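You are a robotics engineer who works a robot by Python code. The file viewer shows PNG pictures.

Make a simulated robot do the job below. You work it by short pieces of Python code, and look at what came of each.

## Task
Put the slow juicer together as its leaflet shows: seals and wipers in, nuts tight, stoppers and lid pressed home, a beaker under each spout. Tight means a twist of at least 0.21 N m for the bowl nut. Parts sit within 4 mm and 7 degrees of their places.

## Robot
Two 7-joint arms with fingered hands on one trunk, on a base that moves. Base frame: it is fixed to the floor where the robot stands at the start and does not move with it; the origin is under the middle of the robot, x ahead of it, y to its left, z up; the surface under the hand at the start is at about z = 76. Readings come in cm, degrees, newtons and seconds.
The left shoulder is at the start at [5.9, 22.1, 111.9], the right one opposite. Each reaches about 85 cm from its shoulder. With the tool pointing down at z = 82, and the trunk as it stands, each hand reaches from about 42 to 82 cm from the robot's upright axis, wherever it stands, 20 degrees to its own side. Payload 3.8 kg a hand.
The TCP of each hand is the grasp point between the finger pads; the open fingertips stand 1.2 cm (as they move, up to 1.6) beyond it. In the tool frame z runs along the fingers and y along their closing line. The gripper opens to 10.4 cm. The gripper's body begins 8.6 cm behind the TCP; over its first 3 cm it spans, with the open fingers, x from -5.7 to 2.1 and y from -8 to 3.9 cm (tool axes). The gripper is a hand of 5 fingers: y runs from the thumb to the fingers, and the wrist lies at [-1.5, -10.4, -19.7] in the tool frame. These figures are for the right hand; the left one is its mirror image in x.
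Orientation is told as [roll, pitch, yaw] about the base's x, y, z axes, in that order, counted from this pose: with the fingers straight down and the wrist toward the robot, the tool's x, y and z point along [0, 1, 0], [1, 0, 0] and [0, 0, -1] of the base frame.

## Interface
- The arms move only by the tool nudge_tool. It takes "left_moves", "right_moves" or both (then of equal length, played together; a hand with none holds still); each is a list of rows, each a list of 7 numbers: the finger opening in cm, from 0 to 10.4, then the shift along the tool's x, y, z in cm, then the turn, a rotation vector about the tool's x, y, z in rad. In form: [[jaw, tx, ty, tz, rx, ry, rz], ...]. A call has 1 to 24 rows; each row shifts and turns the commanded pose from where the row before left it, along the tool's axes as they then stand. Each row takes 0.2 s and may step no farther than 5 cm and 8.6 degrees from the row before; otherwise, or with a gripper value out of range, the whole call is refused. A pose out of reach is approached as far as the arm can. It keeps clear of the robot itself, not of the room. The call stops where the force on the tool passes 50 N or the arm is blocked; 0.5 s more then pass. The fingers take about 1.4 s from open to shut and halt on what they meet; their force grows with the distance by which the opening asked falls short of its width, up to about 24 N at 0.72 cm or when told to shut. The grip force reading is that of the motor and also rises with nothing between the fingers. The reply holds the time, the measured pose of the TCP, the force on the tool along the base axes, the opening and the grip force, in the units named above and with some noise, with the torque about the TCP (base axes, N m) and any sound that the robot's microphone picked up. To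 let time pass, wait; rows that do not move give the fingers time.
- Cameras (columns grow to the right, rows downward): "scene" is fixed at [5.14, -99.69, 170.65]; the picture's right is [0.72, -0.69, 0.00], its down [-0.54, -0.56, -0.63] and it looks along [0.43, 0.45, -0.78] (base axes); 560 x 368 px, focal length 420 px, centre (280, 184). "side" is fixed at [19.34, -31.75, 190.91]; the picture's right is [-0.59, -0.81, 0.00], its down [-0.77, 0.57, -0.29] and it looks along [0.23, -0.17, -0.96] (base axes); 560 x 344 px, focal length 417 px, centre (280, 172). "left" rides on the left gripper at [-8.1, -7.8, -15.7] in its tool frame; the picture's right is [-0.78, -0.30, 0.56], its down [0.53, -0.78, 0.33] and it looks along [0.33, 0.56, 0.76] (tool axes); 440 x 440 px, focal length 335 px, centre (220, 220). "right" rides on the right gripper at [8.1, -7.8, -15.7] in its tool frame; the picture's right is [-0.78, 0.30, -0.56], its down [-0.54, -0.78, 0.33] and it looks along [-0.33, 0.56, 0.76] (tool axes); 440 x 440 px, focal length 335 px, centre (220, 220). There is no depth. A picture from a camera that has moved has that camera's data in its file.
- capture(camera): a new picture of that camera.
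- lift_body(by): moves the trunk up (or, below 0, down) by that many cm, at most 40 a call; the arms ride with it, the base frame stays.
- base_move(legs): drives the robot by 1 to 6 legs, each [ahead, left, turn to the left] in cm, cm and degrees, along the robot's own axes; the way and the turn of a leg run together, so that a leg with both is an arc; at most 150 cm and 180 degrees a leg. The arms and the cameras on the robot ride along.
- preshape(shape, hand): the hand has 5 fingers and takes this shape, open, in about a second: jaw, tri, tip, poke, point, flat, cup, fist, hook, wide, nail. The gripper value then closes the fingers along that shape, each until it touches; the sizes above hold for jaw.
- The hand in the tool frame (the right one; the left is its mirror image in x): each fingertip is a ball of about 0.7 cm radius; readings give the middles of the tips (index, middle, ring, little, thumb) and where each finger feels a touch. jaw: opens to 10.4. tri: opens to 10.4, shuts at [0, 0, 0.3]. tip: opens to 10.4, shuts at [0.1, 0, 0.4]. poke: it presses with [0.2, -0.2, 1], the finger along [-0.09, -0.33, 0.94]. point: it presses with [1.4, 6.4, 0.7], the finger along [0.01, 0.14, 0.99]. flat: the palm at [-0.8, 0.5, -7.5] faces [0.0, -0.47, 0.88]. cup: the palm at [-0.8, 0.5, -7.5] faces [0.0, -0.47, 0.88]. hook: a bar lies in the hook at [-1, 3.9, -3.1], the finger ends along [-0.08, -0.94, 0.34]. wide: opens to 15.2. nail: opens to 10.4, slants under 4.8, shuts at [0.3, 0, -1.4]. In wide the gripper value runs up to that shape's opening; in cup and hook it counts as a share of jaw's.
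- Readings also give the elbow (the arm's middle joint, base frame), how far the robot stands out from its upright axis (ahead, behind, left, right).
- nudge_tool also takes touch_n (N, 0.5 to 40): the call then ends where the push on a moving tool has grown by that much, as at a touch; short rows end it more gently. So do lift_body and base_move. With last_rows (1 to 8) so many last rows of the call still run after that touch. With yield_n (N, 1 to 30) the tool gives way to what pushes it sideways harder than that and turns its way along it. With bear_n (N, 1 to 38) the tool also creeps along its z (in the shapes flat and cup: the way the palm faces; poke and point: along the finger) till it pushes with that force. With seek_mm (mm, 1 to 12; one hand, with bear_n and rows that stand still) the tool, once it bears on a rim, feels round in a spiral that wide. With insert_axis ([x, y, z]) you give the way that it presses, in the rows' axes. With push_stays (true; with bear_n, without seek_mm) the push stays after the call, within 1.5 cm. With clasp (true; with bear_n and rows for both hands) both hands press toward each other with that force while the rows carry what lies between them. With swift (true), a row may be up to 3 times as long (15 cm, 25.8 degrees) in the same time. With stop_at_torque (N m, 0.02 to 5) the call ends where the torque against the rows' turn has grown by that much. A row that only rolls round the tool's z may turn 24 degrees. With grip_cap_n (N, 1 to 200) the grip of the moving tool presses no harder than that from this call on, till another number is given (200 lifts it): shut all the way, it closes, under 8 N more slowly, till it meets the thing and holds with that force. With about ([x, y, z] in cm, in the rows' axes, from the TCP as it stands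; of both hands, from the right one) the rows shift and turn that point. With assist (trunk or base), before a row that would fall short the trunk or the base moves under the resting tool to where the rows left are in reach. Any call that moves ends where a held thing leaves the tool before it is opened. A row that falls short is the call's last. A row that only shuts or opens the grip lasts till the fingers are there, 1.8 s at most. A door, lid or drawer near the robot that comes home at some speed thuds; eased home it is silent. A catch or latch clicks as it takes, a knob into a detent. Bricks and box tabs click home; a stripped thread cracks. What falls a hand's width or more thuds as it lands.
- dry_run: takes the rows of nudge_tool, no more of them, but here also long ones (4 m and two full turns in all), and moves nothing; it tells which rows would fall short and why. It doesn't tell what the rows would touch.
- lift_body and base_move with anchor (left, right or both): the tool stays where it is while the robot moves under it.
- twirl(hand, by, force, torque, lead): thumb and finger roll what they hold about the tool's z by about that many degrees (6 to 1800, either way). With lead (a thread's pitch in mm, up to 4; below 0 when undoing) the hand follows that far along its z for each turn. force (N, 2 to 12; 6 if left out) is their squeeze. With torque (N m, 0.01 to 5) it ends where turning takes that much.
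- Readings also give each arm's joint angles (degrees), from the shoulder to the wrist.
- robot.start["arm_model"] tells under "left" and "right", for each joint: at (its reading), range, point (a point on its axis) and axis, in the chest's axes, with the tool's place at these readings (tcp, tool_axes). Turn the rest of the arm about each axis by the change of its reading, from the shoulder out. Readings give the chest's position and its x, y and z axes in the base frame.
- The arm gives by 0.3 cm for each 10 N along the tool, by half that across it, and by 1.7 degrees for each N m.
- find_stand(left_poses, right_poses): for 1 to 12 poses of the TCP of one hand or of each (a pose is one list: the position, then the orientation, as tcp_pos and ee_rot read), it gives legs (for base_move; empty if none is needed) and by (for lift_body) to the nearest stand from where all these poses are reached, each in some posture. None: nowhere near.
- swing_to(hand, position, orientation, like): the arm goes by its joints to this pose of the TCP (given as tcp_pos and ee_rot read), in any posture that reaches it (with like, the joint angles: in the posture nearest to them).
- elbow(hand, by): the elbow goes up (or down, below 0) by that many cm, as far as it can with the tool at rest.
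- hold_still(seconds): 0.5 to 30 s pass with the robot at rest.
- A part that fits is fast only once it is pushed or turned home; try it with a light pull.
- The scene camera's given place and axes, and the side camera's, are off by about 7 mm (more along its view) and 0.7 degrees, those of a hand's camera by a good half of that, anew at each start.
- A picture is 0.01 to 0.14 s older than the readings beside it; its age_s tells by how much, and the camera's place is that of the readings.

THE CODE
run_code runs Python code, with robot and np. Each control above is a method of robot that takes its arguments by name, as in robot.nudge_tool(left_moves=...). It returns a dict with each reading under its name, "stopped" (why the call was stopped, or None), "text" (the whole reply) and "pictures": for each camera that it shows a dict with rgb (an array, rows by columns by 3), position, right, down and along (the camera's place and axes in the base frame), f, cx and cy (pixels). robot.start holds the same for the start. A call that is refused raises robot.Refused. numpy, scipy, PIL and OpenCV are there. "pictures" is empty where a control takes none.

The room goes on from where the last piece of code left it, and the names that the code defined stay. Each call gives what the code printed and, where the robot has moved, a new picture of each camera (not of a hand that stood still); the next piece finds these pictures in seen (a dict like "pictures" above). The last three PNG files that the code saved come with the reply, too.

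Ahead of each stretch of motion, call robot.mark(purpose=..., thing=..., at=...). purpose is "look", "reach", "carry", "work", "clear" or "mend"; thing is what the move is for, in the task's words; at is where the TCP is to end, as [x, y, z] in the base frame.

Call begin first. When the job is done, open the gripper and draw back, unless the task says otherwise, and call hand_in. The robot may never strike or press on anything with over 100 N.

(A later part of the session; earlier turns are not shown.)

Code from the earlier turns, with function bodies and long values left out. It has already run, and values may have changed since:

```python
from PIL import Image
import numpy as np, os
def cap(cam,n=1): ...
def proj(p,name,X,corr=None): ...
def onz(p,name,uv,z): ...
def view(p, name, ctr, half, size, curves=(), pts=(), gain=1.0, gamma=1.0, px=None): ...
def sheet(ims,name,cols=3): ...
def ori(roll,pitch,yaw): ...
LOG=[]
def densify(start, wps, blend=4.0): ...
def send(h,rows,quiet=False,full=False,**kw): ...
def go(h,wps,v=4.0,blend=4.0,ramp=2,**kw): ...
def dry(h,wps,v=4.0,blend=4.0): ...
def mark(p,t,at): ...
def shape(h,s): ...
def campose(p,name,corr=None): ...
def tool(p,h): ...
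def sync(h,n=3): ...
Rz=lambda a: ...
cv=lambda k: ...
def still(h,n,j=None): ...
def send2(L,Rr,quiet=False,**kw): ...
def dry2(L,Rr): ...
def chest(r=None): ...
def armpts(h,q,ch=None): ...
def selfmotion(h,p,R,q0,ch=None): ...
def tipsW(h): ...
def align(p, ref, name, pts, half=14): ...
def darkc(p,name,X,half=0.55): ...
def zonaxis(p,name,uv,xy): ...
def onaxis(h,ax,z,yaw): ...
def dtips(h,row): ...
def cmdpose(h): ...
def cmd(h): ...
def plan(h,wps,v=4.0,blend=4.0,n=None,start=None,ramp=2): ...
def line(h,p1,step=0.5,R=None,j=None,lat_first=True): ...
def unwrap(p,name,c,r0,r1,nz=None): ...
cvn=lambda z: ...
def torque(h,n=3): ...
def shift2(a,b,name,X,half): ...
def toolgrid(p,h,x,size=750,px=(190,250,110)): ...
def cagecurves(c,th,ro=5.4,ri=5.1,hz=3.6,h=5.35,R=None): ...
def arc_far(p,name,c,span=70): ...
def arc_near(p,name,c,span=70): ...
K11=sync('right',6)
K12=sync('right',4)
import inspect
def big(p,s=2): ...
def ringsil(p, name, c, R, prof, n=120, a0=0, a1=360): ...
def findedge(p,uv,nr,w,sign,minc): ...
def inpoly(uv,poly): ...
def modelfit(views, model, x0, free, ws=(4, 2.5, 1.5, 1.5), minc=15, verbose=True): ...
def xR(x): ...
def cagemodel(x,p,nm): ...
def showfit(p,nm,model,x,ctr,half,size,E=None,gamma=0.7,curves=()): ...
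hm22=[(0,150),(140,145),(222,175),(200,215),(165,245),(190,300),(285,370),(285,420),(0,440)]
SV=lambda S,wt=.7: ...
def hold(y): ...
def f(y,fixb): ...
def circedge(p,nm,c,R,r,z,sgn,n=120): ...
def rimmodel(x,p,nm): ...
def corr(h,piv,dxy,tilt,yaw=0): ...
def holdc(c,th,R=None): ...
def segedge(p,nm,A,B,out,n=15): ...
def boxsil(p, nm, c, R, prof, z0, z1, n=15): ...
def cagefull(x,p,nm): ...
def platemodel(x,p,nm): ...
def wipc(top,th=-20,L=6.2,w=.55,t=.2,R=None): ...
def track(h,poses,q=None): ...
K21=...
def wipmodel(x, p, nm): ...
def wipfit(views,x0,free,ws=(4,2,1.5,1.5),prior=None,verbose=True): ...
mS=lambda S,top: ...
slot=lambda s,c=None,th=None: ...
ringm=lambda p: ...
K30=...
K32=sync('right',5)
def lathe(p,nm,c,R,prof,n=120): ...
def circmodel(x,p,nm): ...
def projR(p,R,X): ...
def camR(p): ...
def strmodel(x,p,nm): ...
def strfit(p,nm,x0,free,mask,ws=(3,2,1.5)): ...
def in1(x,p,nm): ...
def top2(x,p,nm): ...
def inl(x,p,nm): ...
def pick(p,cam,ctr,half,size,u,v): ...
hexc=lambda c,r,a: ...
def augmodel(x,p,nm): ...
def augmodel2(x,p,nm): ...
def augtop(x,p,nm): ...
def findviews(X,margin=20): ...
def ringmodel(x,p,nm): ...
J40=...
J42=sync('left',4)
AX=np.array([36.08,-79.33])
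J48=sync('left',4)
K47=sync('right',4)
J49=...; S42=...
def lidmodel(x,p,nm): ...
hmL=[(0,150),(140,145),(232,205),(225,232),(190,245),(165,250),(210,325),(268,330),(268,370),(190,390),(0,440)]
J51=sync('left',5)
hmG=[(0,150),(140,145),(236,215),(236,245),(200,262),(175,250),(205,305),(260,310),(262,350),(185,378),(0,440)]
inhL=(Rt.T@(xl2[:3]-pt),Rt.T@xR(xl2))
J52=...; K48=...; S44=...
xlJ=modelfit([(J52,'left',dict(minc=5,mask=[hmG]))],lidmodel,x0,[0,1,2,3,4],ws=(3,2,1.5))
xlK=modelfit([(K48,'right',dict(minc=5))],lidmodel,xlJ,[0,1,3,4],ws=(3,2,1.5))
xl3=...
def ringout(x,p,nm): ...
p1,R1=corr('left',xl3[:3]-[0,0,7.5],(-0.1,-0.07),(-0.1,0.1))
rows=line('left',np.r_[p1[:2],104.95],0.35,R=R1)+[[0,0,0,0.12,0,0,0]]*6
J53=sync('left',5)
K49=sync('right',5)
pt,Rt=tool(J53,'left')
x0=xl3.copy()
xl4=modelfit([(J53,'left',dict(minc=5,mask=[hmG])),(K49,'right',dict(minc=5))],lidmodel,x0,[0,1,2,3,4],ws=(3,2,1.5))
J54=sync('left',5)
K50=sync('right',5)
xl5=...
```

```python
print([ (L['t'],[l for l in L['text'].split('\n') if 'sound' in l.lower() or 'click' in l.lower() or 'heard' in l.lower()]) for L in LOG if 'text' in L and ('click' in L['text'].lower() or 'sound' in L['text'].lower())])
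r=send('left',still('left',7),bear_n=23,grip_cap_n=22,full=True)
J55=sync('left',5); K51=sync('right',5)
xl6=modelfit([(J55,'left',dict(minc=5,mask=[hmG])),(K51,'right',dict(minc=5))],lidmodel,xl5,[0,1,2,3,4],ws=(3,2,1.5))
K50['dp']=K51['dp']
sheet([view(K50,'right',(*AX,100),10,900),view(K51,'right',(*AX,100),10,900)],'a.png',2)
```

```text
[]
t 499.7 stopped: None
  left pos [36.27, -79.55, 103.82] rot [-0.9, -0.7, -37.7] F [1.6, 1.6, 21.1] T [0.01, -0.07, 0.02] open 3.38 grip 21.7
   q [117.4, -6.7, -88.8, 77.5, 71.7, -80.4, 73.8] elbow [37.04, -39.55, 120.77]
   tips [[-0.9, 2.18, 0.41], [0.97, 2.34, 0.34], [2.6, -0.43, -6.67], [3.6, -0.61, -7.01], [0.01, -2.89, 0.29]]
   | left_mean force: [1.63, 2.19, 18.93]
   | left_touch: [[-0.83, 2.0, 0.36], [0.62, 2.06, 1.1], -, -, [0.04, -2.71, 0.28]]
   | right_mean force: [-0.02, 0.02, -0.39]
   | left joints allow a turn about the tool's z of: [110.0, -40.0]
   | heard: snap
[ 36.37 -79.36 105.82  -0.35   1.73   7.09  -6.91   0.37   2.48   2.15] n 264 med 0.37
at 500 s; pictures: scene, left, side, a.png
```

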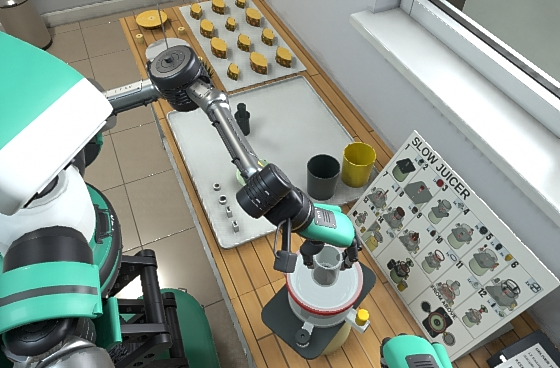

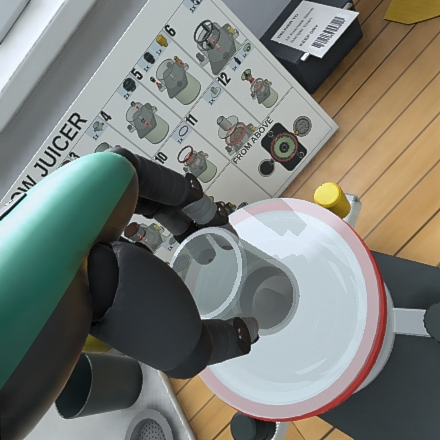

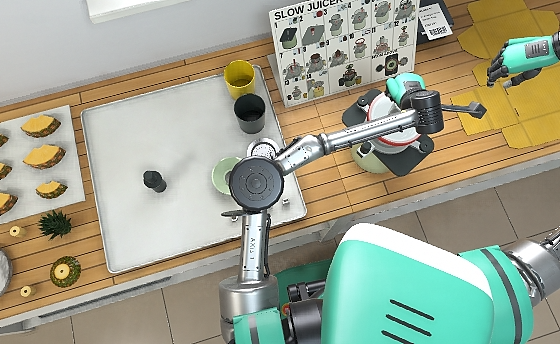

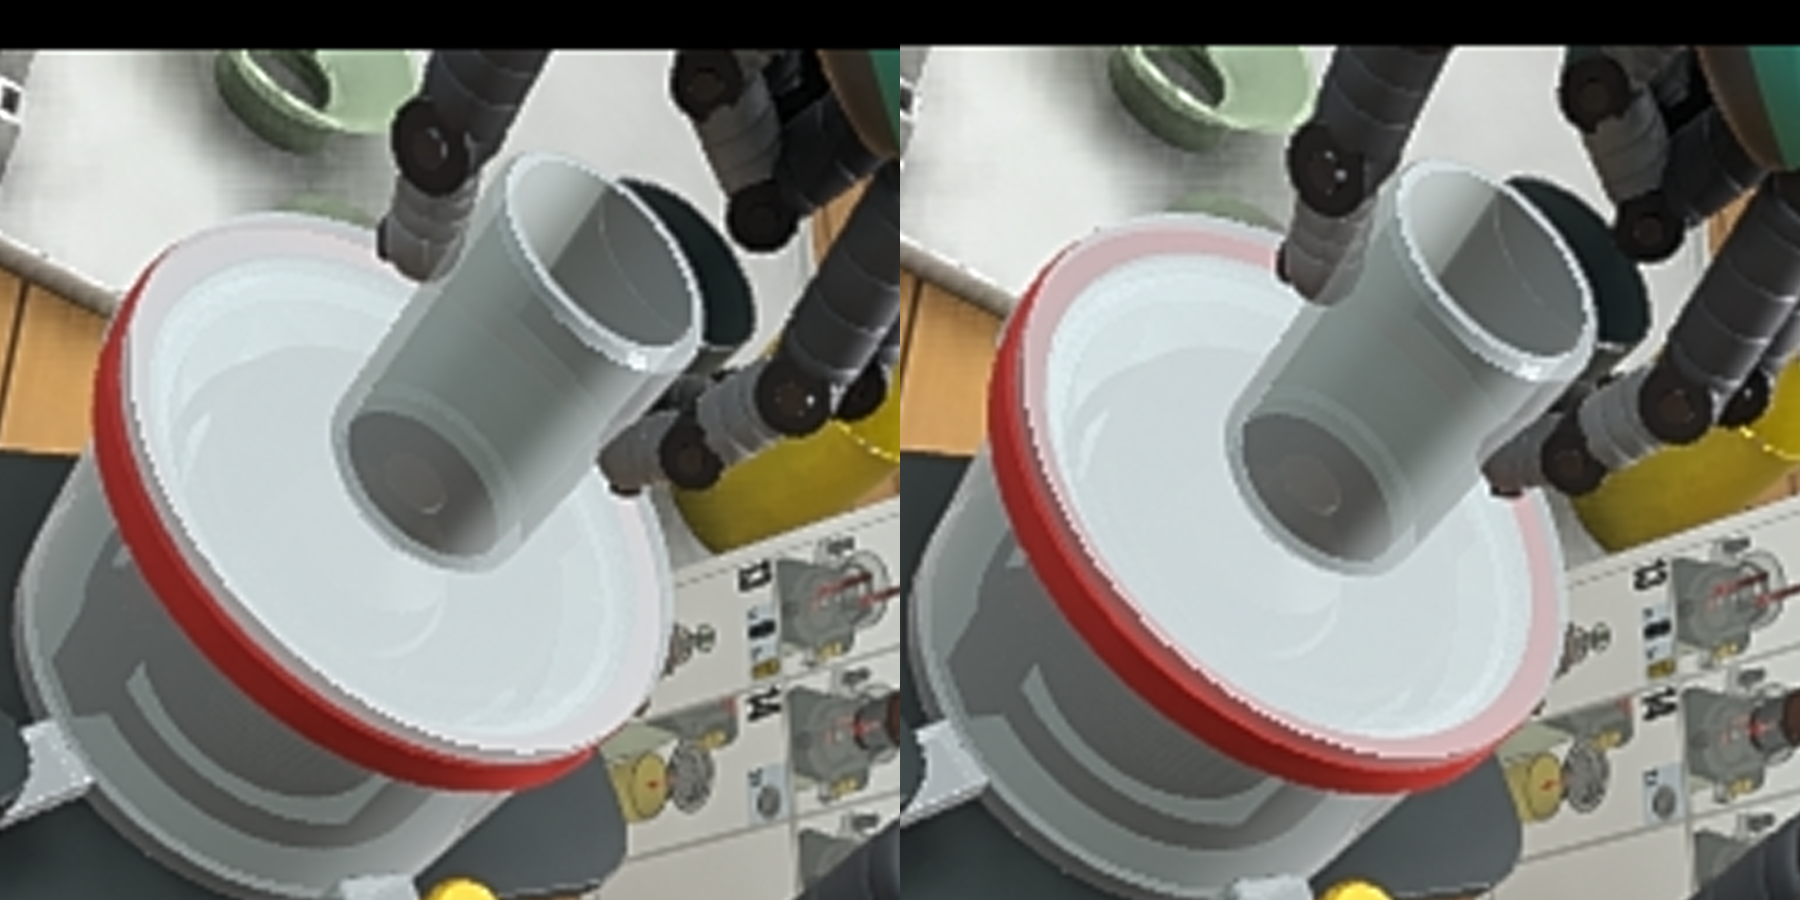

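```python
mark('clear','lid',(36.2,-79.5,108))
print(cmd('left')[0])
r=send('left',[[0,0,0,-0.55,0,0,0],[6.2,0,0,-0.1,0,0,0],[6.4,0,0,-0.6,0,0,0],[6.4,0,0,-1.8,0,0,0],[6.4,0,0,-1.6,0,0,0]],full=True)
J56=sync('left',5); K52=sync('right',5); S45={c:cap(c,4) for c in('scene','side')}
xl7=modelfit([(J56,'left',dict(minc=5,mask=[hmL])),(K52,'right',dict(minc=5)),(S45['scene'],'scene',dict(minc=5,ws=.5,wt=.7))],lidmodel,[36.05,-79.35,105.85,0,0,*xl6[5:]],[0,1,2,3,4],ws=(3,2,1.5))
HP=np.array([53.4,-39.8,80.3]); PU=np.array([63.7,-22.0,87.5])
sheet([view(p,c,HP-[0,0,1.5],7,620,gamma=1.3) for p,c in((K21,'right'),(K32,'right'),(J42,'left'),(J40,'left'),(K52,'right'),(S42['side'],'side'))],'a.png',3)
sheet([view(p,c,PU-[0,0,5.5],7,620,gamma=.5) for p,c in((J49,'left'),(J51,'left'),(S42['scene'],'scene'))],'b.png',3)
```

```text
[ 36.12 -79.62 102.63]
t 501.2 stopped: None
  left pos [36.02, -79.7, 107.22] rot [-0.9, 0.2, -37.7] F [0.5, -0.7, 0.0] T [-0.03, -0.02, -0.02] open 6.45 grip 0.0
   q [119.7, -7.7, -85.1, 74.3, 74.0, -83.7, 70.5] elbow [36.44, -40.29, 122.07]
   tips [[-0.94, 3.93, 0.38], [0.9, 3.96, 0.24], [2.53, -0.73, -5.75], [3.65, -0.8, -6.37], [-0.01, -4.07, 0.28]]
   | left joints allow a turn about the tool's z of: [100.0, -30.0]
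[ 36.04 -79.39 105.93   0.22  -0.57   7.09  -6.91   0.37   2.48   2.15] n 455 med 0.38
at 501 s; pictures: scene, left, side, a.png, b.png
```

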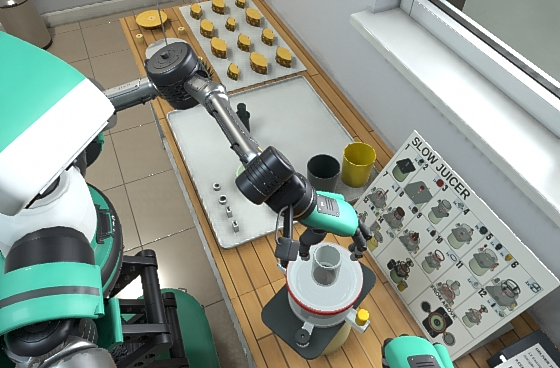

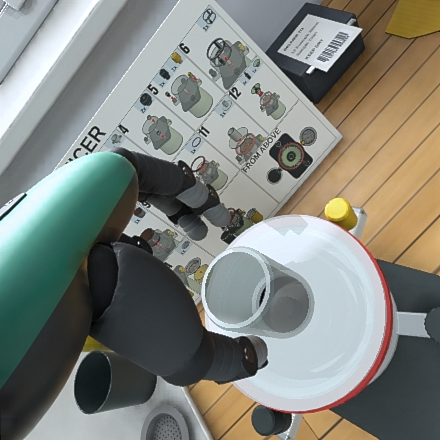

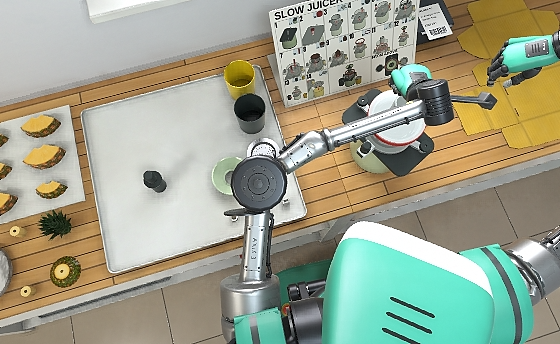

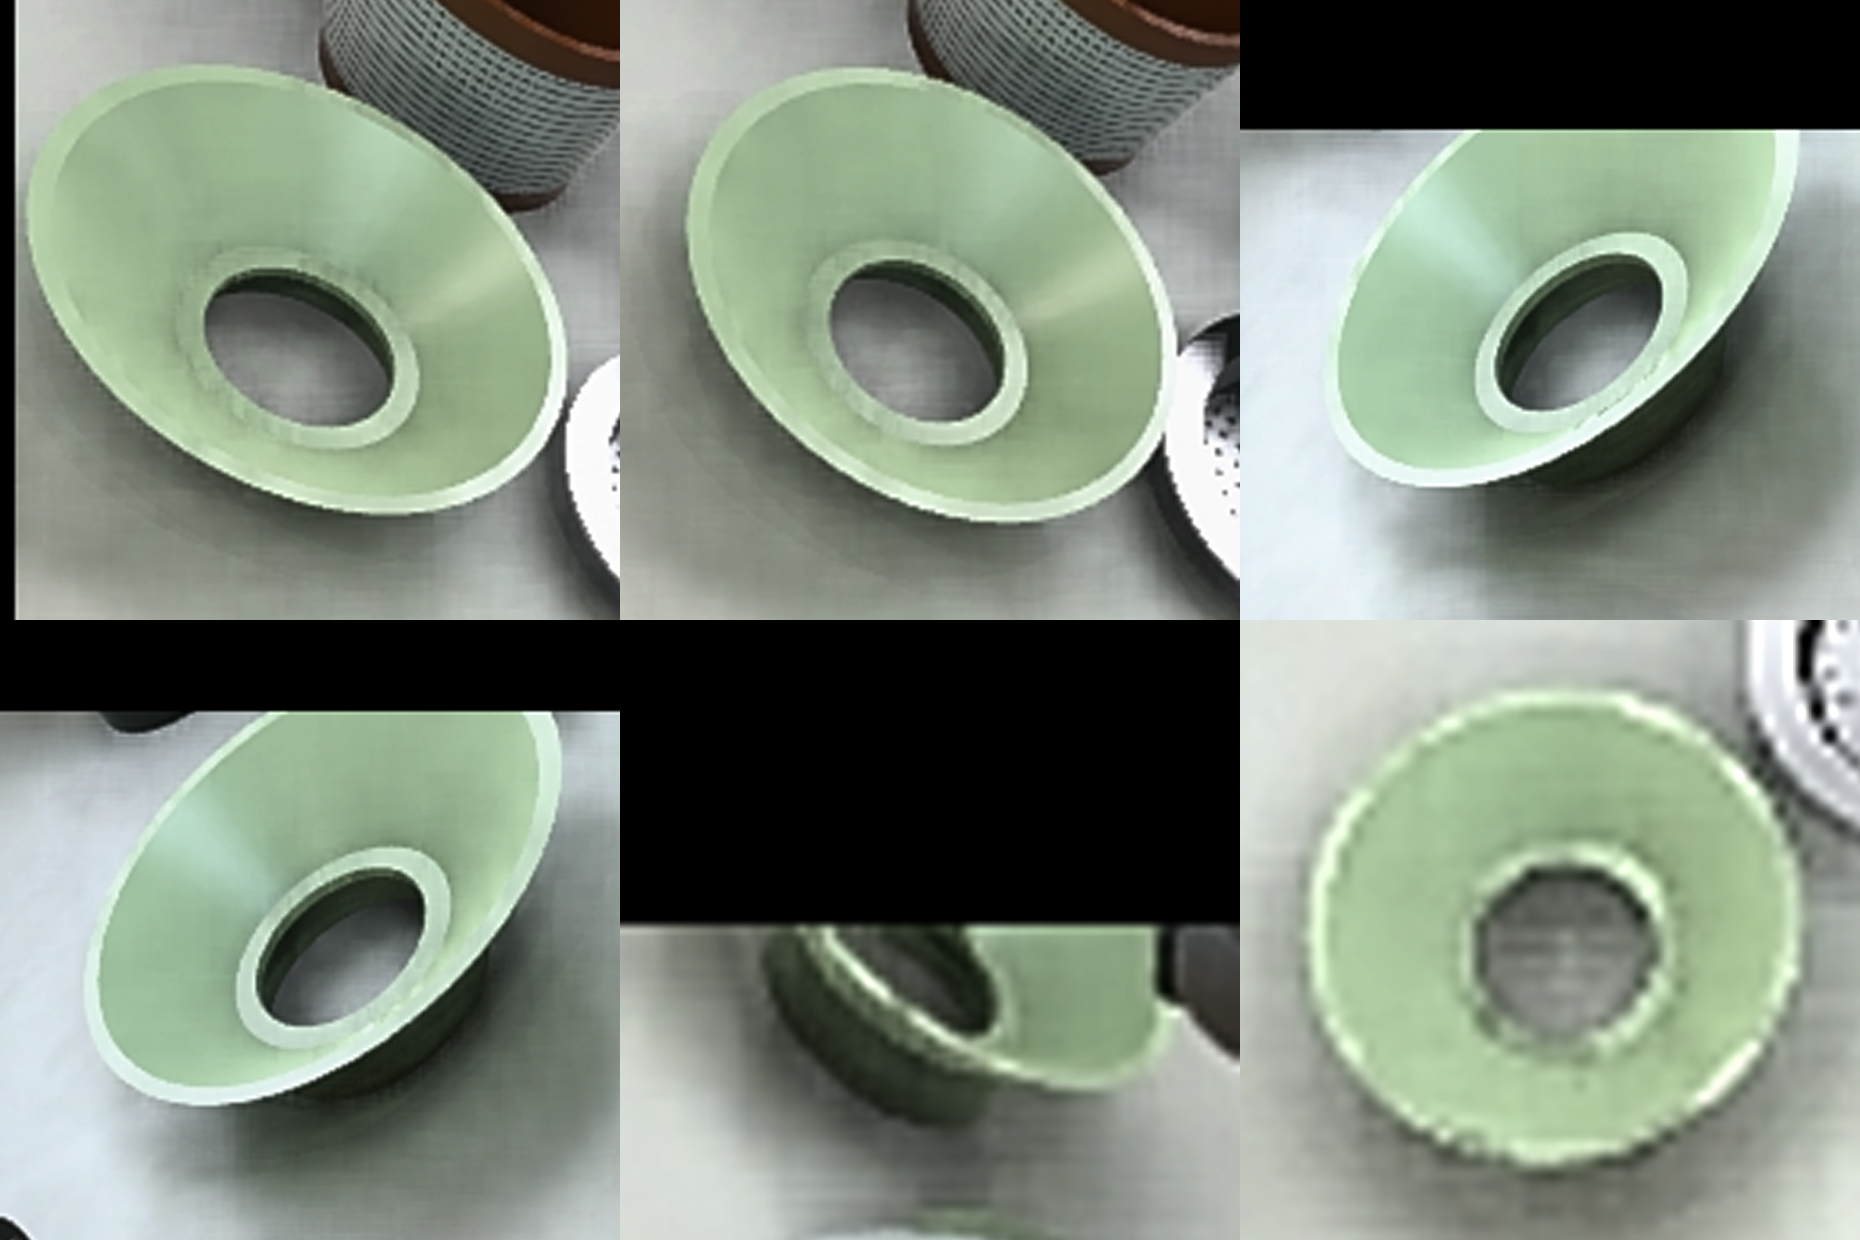

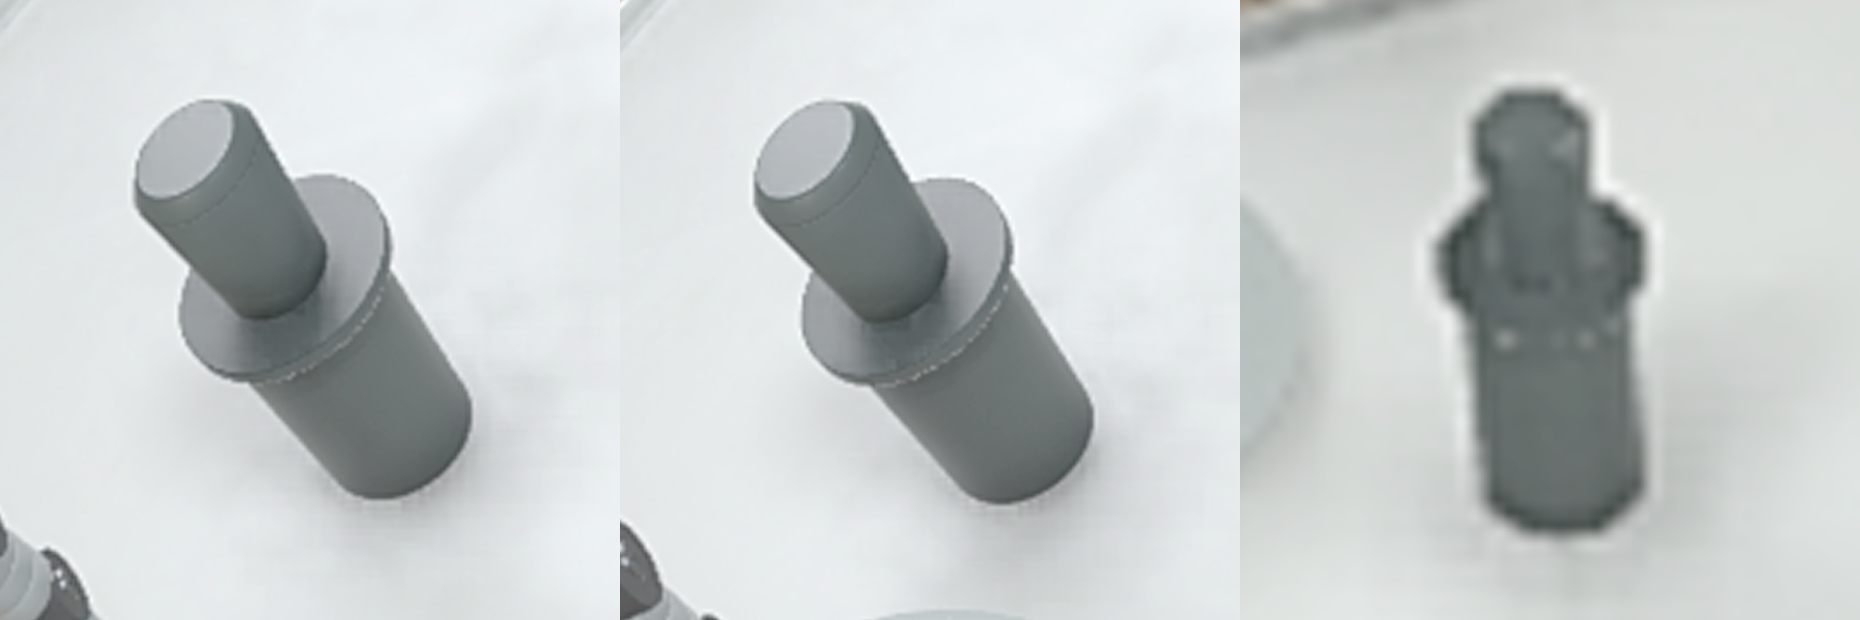

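```python
def multic(spec):
    # spec: list of (index of r, index of z or None, n, arc half-angle about the camera or None)
    def m(x,p,nm):
        R=xR(x); U=[];N=[]
        for ir,iz,n,ha,side in spec:
            if ha is None: a=np.radians(np.linspace(0,360,n,endpoint=False))
            else:
                if (id(p),ir) not in m.az:
                    t,_=campose(p,nm); tl=t-x[:3]; m.az[(id(p),ir)]=np.degrees(np.arctan2(tl[1],tl[0]))
                a=np.radians(m.az[(id(p),ir)]+side+np.linspace(-ha,ha,n))
            z=0 if iz is None else x[iz]; r=x[ir]
            f=lambda r_,a_:proj(p,nm,x[:3]+np.stack([r_*np.cos(a_),r_*np.sin(a_),np.full_like(a_,z)],1)@R.T)
            uv=f(r,a); tg=f(r,a+.01)-uv; nr=np.stack([tg[:,1],-tg[:,0]],1); nr/=np.linalg.norm(nr,axis=1)[:,None]; nr*=np.sign((nr*(f(r+.05,a)-uv)).sum(1))[:,None]; U.append(uv);N.append(nr)
        return np.concatenate(U),np.concatenate(N)
    m.az={}; return m
hopmodel=multic([(5,None,120,None,0),(6,7,60,None,0)])
xh=modelfit([(p,c,dict(minc=8)) for p,c in((K21,'right'),(K32,'right'),(K30,'right'),(J42,'left'),(J40,'left'))]+[(S42['side'],'side',dict(minc=8,ws=.5))],hopmodel,[53.3,-39.8,80.3,0,0,5.55,2.15,-2.4],[0,1,2,5,6,7],ws=(6,4,2,1.5))
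pumodel=multic([(5,None,50,None,0),(6,7,80,130,0),(8,9,50,70,0)])
xu=modelfit([(p,c,dict(minc=8)) for p,c in((J49,'left'),(J51,'left'),(K11,'right'),(K12,'right'))]+[(S42['scene'],'scene',dict(minc=8,ws=.5)),(S42['side'],'side',dict(minc=8,ws=.5))],pumodel,[63.7,-22,87.5,0,0,1.05,2.5,-4.2,1.9,-11.1],[0,1,2,5,6,7,8],ws=(6,4,2,1.5))
cvs=lathe(0,0,xh[:3],np.eye(3),[(2.65,76.4-xh[2]),(3.0,76.4-xh[2]),(2.15,xh[7]-.3)])
sheet([showfit(K32,'right',hopmodel,xh,HP-[0,0,1.5],7,620,curves=cvs),showfit(J42,'left',hopmodel,xh,HP-[0,0,1.5],7,620,curves=cvs),showfit(K52,'right',hopmodel,xh,HP-[0,0,1.5],7,620,curves=cvs)]+[showfit(p,c,pumodel,xu,PU-[0,0,5.5],7,620,gamma=.5) for p,c in((J49,'left'),(K11,'right'),(S42['scene'],'scene'))],'a.png',3)
for z in(112,116,119):
    for yw in(-38,-55): dry('left',[((36,-79.4,z),yw,6.4)])
```

```text
[ 53.12 -39.94  80.28   0.     0.     5.51   2.09  -2.3 ] n 900 med 0.34
[ 63.76 -21.92  87.5    0.     0.     1.09   2.47  -4.12   1.99 -11.1 ] n 782 med 0.27
2 rows: every row is in reach
4 rows: every row is in reach
4 rows: every row is in reach
4 rows: every row is in reach
6 rows: every row is in reach
6 rows: every row is in reach
at 501 s; pictures: scene, side, a.png
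```

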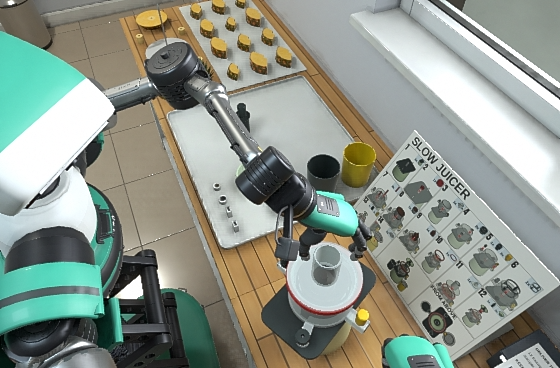

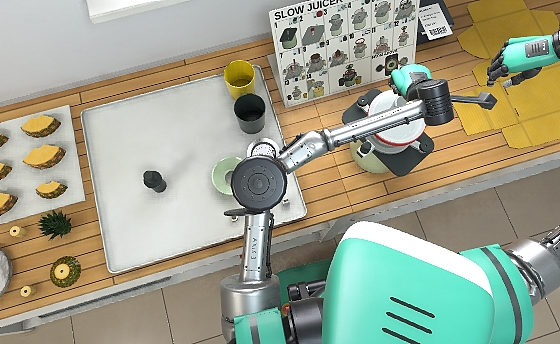

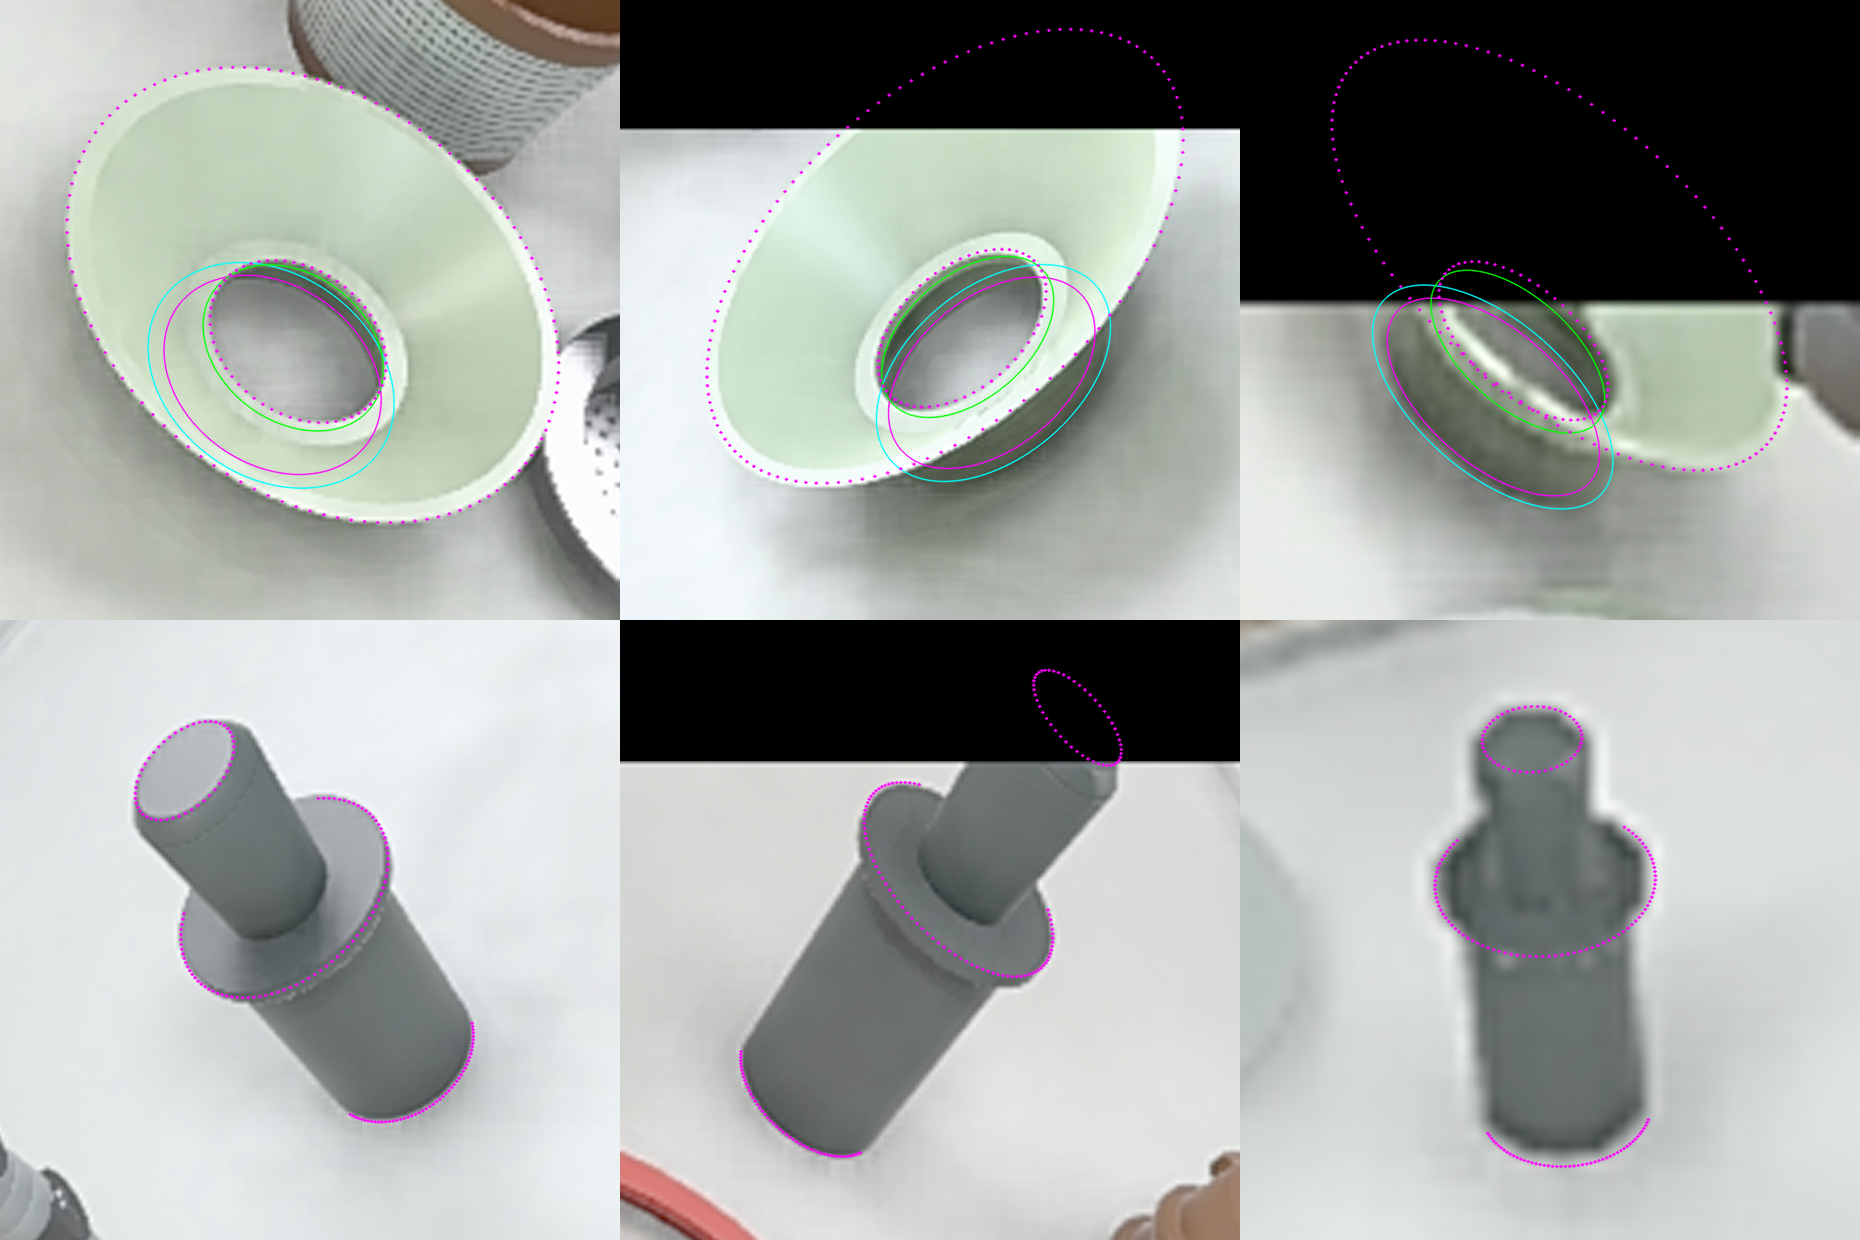

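```python
HP=xh[:3].copy(); Rh=ori(0,0,-38)
tp=HP-Rh@np.array([0.3,-0.1,0]); tp[2]=80.2
mark('reach','hopper',tp)
wps=[((40,-72,108.3),-38,7),((51,-46,96),-38,10),(tp+[0,0,7],-38,10.4),(tp+[0,0,4],-38,10.4)]
d=dry('left',wps,v=4.2)
if 'every row' in d['text']:
    r=go('left',wps,v=4.2,blend=4)
    shape('left','wide')
    J57=sync('left',4)
    hmW=[(0,150),(140,145),(215,165),(215,205),(165,240),(175,270),(215,330),(290,395),(290,440),(0,440)]
    xh1=modelfit([(J57,'left',dict(minc=6,mask=[hmW]))],hopmodel,xh,[0,1],ws=(4,2,1.5))
    print(cmd('left')[0]-tool(J57,'left')[0])
    Image.fromarray(showfit(J57,'left',hopmodel,xh1,HP,9,800,gamma=1.2)).save('a.png')
```

```text
15 rows: every row is in reach
t 504.8 stopped: None
  left pos [52.82, -40.27, 84.13] rot [-0.2, 0.0, -37.8] F [0.7, -0.2, 0.1] T [-0.01, 0.01, -0.01] open 9.89 grip 0.0
   q [96.9, 75.3, -101.8, 127.0, 51.7, -52.1, 51.8] elbow [35.58, -2.06, 110.74]
   | left joints allow a turn about the tool's z of: [200.0, -130.0]
wide 14.95 [[-0.57, 8.25, -1.31], [1.02, 8.09, -1.14], [2.74, 7.86, -1.42], [4.62, 7.02, -2.95], [-0.13, -8.31, -1.4]]
[ 53.05 -39.89  80.28   0.     0.     5.51   2.09  -2.3 ] n 137 med 0.13
[0.12 0.11 0.11]
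at 506 s; pictures: scene, left, side, a.png
```

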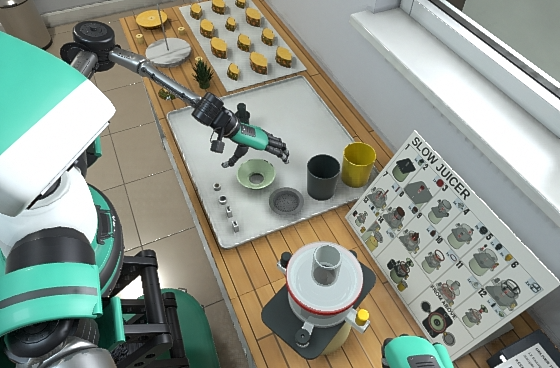

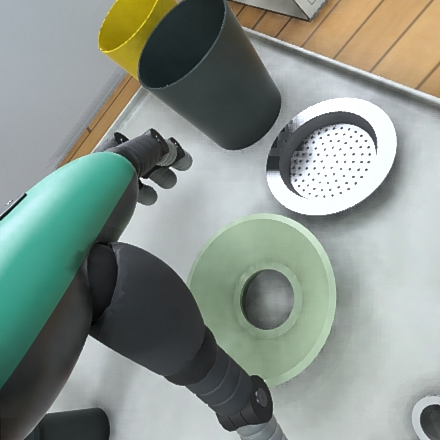

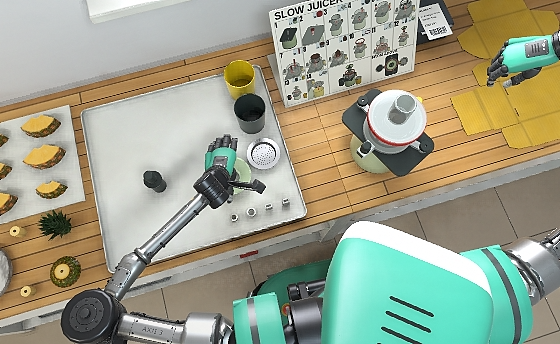

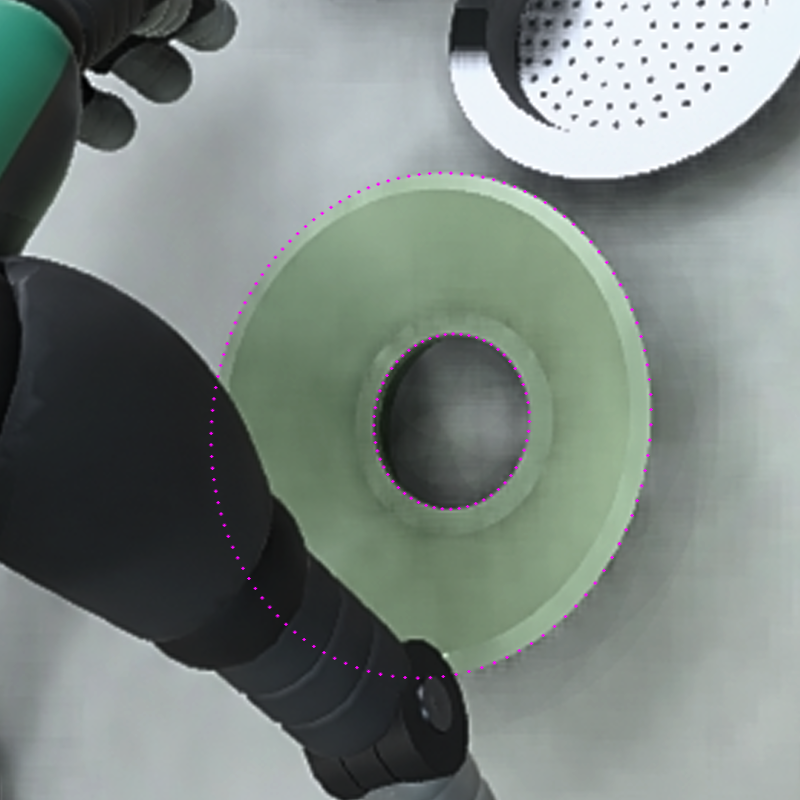

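```python
off=cmd('left')[0]-tool(J57,'left')[0]
tp=xh1[:3]-Rh@np.array([0.35,-0.12,0])+np.r_[off[:2]*.7,0]; tp[2]=80.12
r=go('left',[(tp+[0,0,1.5],-38,12.6),(tp,-38,12.3)],v=1.1,blend=0.5,full=True)
r=send('left',[[0,0,0,0,0,0,0]],grip_cap_n=9,full=True)
J58=sync('left',3)
mark('carry','hopper',(36,-79.4,108.4))
r=send('left',[[0,0,0,-d,0,0,0] for d in(0.3,0.6,1.0,1.2,0.9)],full=True)
J59=sync('left',5); S46={c:cap(c,4) for c in('scene','side')}
x0=xh1.copy(); x0[2]+=tool(J59,'left')[0][2]-tool(J58,'left')[0][2]
xh2=modelfit([(J59,'left',dict(minc=6,mask=[hm22])),(S46['scene'],'scene',dict(minc=8,ws=.4,wt=.5))],hopmodel,x0,[0,1,2,3,4],ws=(8,6,4,2,1.5))
sheet([showfit(J58,'left',hopmodel,xh1,HP,9,620,gamma=1.2),showfit(J59,'left',hopmodel,xh2,x0[:3],9,620,gamma=1.2),showfit(S46['scene'],'scene',hopmodel,xh2,x0[:3],9,620,gamma=1.2)],'a.png',3)
```

```text
t 507.6 stopped: None
  left pos [53.1, -40.06, 80.18] rot [-0.2, 0.0, -37.8] F [-0.2, -0.3, 0.7] T [-0.04, 0.01, 0.0] open 12.28 grip 0.1
   q [91.8, 73.7, -103.4, 124.2, 44.9, -47.9, 55.1] elbow [35.92, -2.47, 109.67]
   tips [[-0.67, 6.88, -0.26], [1.14, 6.79, -0.2], [2.81, 6.87, -0.46], [4.29, 6.63, -2.67], [-0.08, -6.88, -0.39]]
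   | left joints allow a turn about the tool's z of: [200.0, -130.0]
t 508.9 stopped: None
  left pos [53.11, -40.06, 80.19] rot [-0.2, 0.0, -37.8] F [0.6, -0.1, 0.1] T [0.02, -0.02, 0.0] open 10.58 grip 7.2
   q [91.8, 73.7, -103.4, 124.3, 44.9, -47.9, 55.2] elbow [36.1, -2.52, 109.46]
   tips [[-0.62, 5.87, 0.26], [1.05, 5.31, 0.37], [2.76, 4.95, 0.0], [4.3, 5.52, -1.79], [-0.03, -6.5, -0.12]]
   | left_mean force: [0.1, 0.06, 0.17]
   | left_touch: [[-0.51, 5.0, -0.36], [1.05, 5.08, -0.38], [2.51, 4.61, -0.37], -, [0.12, -5.75, -0.4]]
   | right_mean force: [-0.2, 0.35, -0.07]
   | left joints allow a turn about the tool's z of: [200.0, -130.0]
t 510.4 stopped: stopped in row 5 (left hand): the held thing left the tool; the commanded pose is now the measured one
  left pos [53.08, -40.18, 83.27] rot [-0.2, 0.0, -37.8] F [-0.6, 0.0, 0.8] T [0.0, 0.03, 0.01] open 7.72 grip 0.1
   q [94.2, 75.2, -100.4, 126.2, 50.5, -51.2, 51.7] elbow [35.63, -2.06, 110.39]
   tips [[-0.66, 4.93, 0.39], [1.12, 4.18, 0.43], [2.81, 4.35, 0.02], [4.27, 4.54, -1.31], [0.0, -4.57, 0.32]]
   | left joints allow a turn about the tool's z of: [210.0, -130.0]
   | stopped in row 5 (left hand): the held thing left the tool; the commanded pose is now the measured one
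[ 53.17 -40.05  83.85   0.38   4.05   5.51   2.09  -2.3 ] n 112 med 0.23
at 513 s; pictures: scene, left, side, a.png
```

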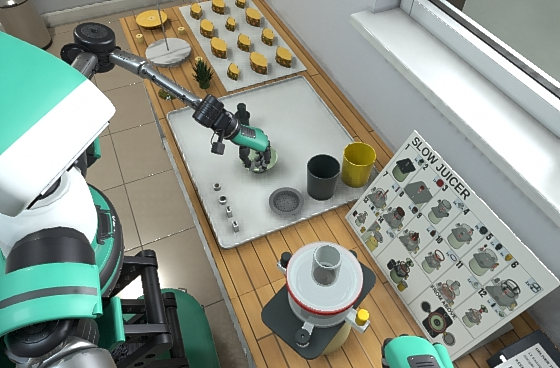

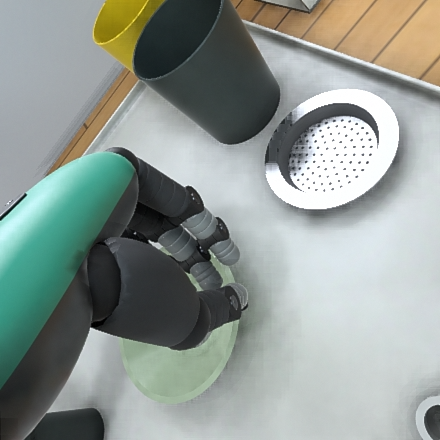

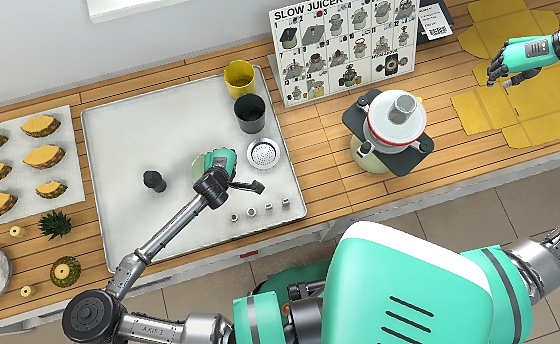

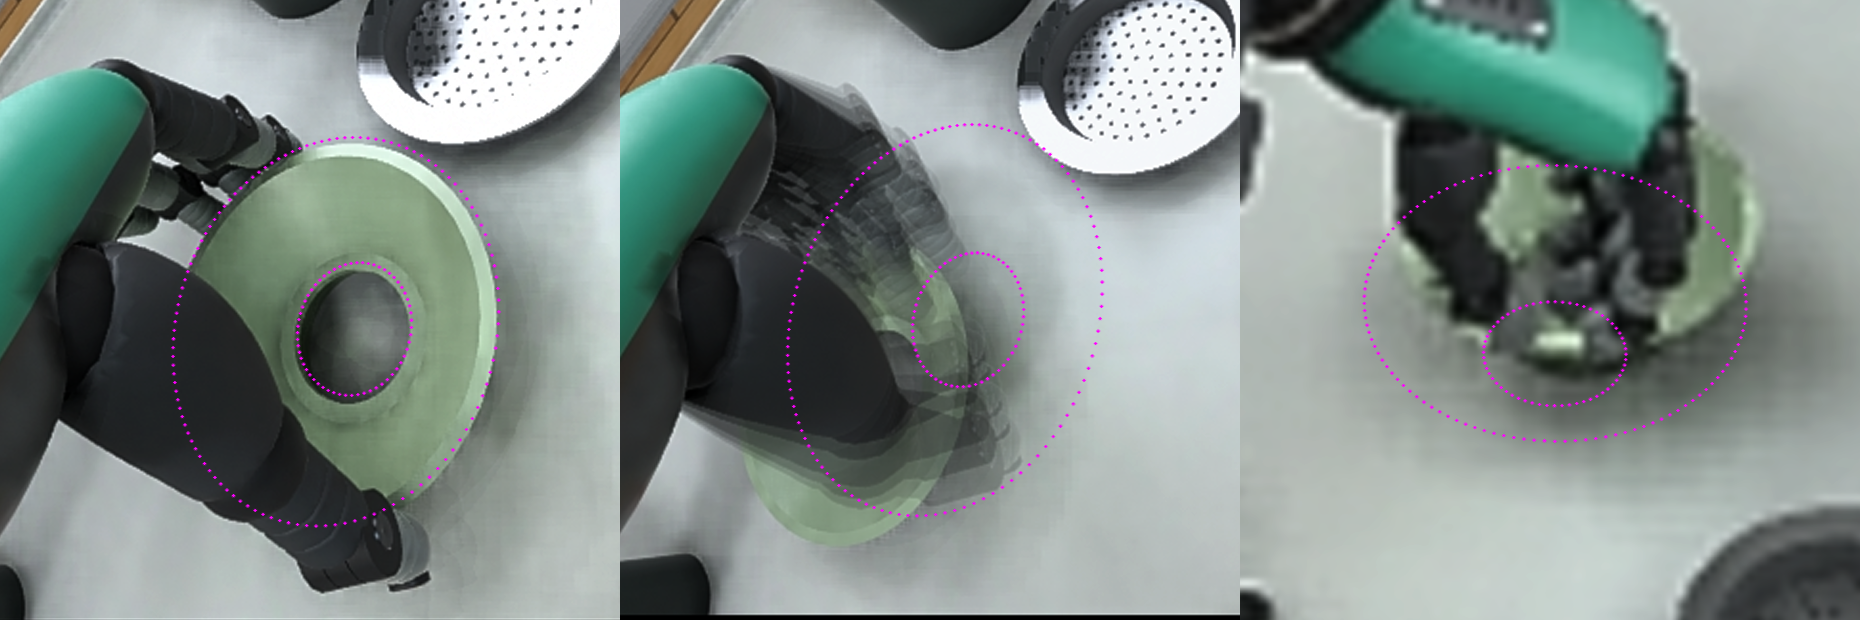

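```python
J60=sync('left',4); S47={c:cap(c,4) for c in('scene','side')}
uv=np.array([180.,352.]); print(onz(J60,'left',uv,80.28))
hmC=[(0,150),(140,145),(245,250),(250,310),(190,352),(130,345),(90,330),(0,440)]
best=None
for dx,dy in((2,3),(3,3),(2,4),(1,4),(3,2)):
    x0=xh.copy(); x0[:2]+=(dx,dy)
    x_=modelfit([(J60,'left',dict(minc=6,mask=[hmC])),(S47['scene'],'scene',dict(minc=8,ws=.4,wt=.5,sign=(.5,-1,.5))),(S47['side'],'side',dict(minc=8,ws=.4,wt=.5,sign=(.5,-1,.5)))],hopmodel,x0,[0,1],ws=(14,8,4,2,1.5))
    n=sum(e[2].sum() for e in modelfit.E)
    if best is None or n>best[0]: best=(n,x_)
xh3=best[1]
sheet([showfit(J60,'left',hopmodel,xh3,xh3[:3],9,620,gamma=1.2),showfit(S47['side'],'side',hopmodel,xh3,xh3[:3],9,620,gamma=1.2),showfit(S47['scene'],'scene',hopmodel,xh3,xh3[:3],9,620,gamma=1.2)],'a.png',3)
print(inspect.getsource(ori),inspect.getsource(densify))
```

```text
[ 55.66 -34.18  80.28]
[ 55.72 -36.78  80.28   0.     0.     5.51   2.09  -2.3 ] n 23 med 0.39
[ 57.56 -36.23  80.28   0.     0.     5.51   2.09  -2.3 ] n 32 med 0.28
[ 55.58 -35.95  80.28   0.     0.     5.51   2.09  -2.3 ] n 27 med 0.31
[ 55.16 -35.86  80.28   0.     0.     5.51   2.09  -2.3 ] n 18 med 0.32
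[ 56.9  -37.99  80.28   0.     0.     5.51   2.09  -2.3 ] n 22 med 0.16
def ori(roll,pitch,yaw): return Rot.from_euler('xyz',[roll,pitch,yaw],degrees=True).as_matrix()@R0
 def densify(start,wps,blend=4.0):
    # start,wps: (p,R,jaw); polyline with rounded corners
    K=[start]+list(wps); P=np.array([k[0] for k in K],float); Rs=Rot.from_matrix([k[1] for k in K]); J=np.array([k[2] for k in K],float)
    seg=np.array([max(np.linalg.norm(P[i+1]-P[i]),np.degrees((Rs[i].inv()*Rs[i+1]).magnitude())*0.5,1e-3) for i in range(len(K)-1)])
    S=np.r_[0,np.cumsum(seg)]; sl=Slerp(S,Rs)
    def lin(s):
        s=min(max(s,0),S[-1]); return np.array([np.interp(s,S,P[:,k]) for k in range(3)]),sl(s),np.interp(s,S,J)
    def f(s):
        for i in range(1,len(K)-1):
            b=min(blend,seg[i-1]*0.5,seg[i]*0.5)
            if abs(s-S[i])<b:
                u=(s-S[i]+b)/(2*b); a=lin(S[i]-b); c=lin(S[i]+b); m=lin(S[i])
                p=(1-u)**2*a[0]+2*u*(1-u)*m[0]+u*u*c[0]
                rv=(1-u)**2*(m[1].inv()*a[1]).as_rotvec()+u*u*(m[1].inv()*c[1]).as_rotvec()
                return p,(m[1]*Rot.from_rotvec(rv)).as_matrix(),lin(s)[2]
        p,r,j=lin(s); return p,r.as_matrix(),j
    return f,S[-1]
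at 513 s; pictures: a.png
```

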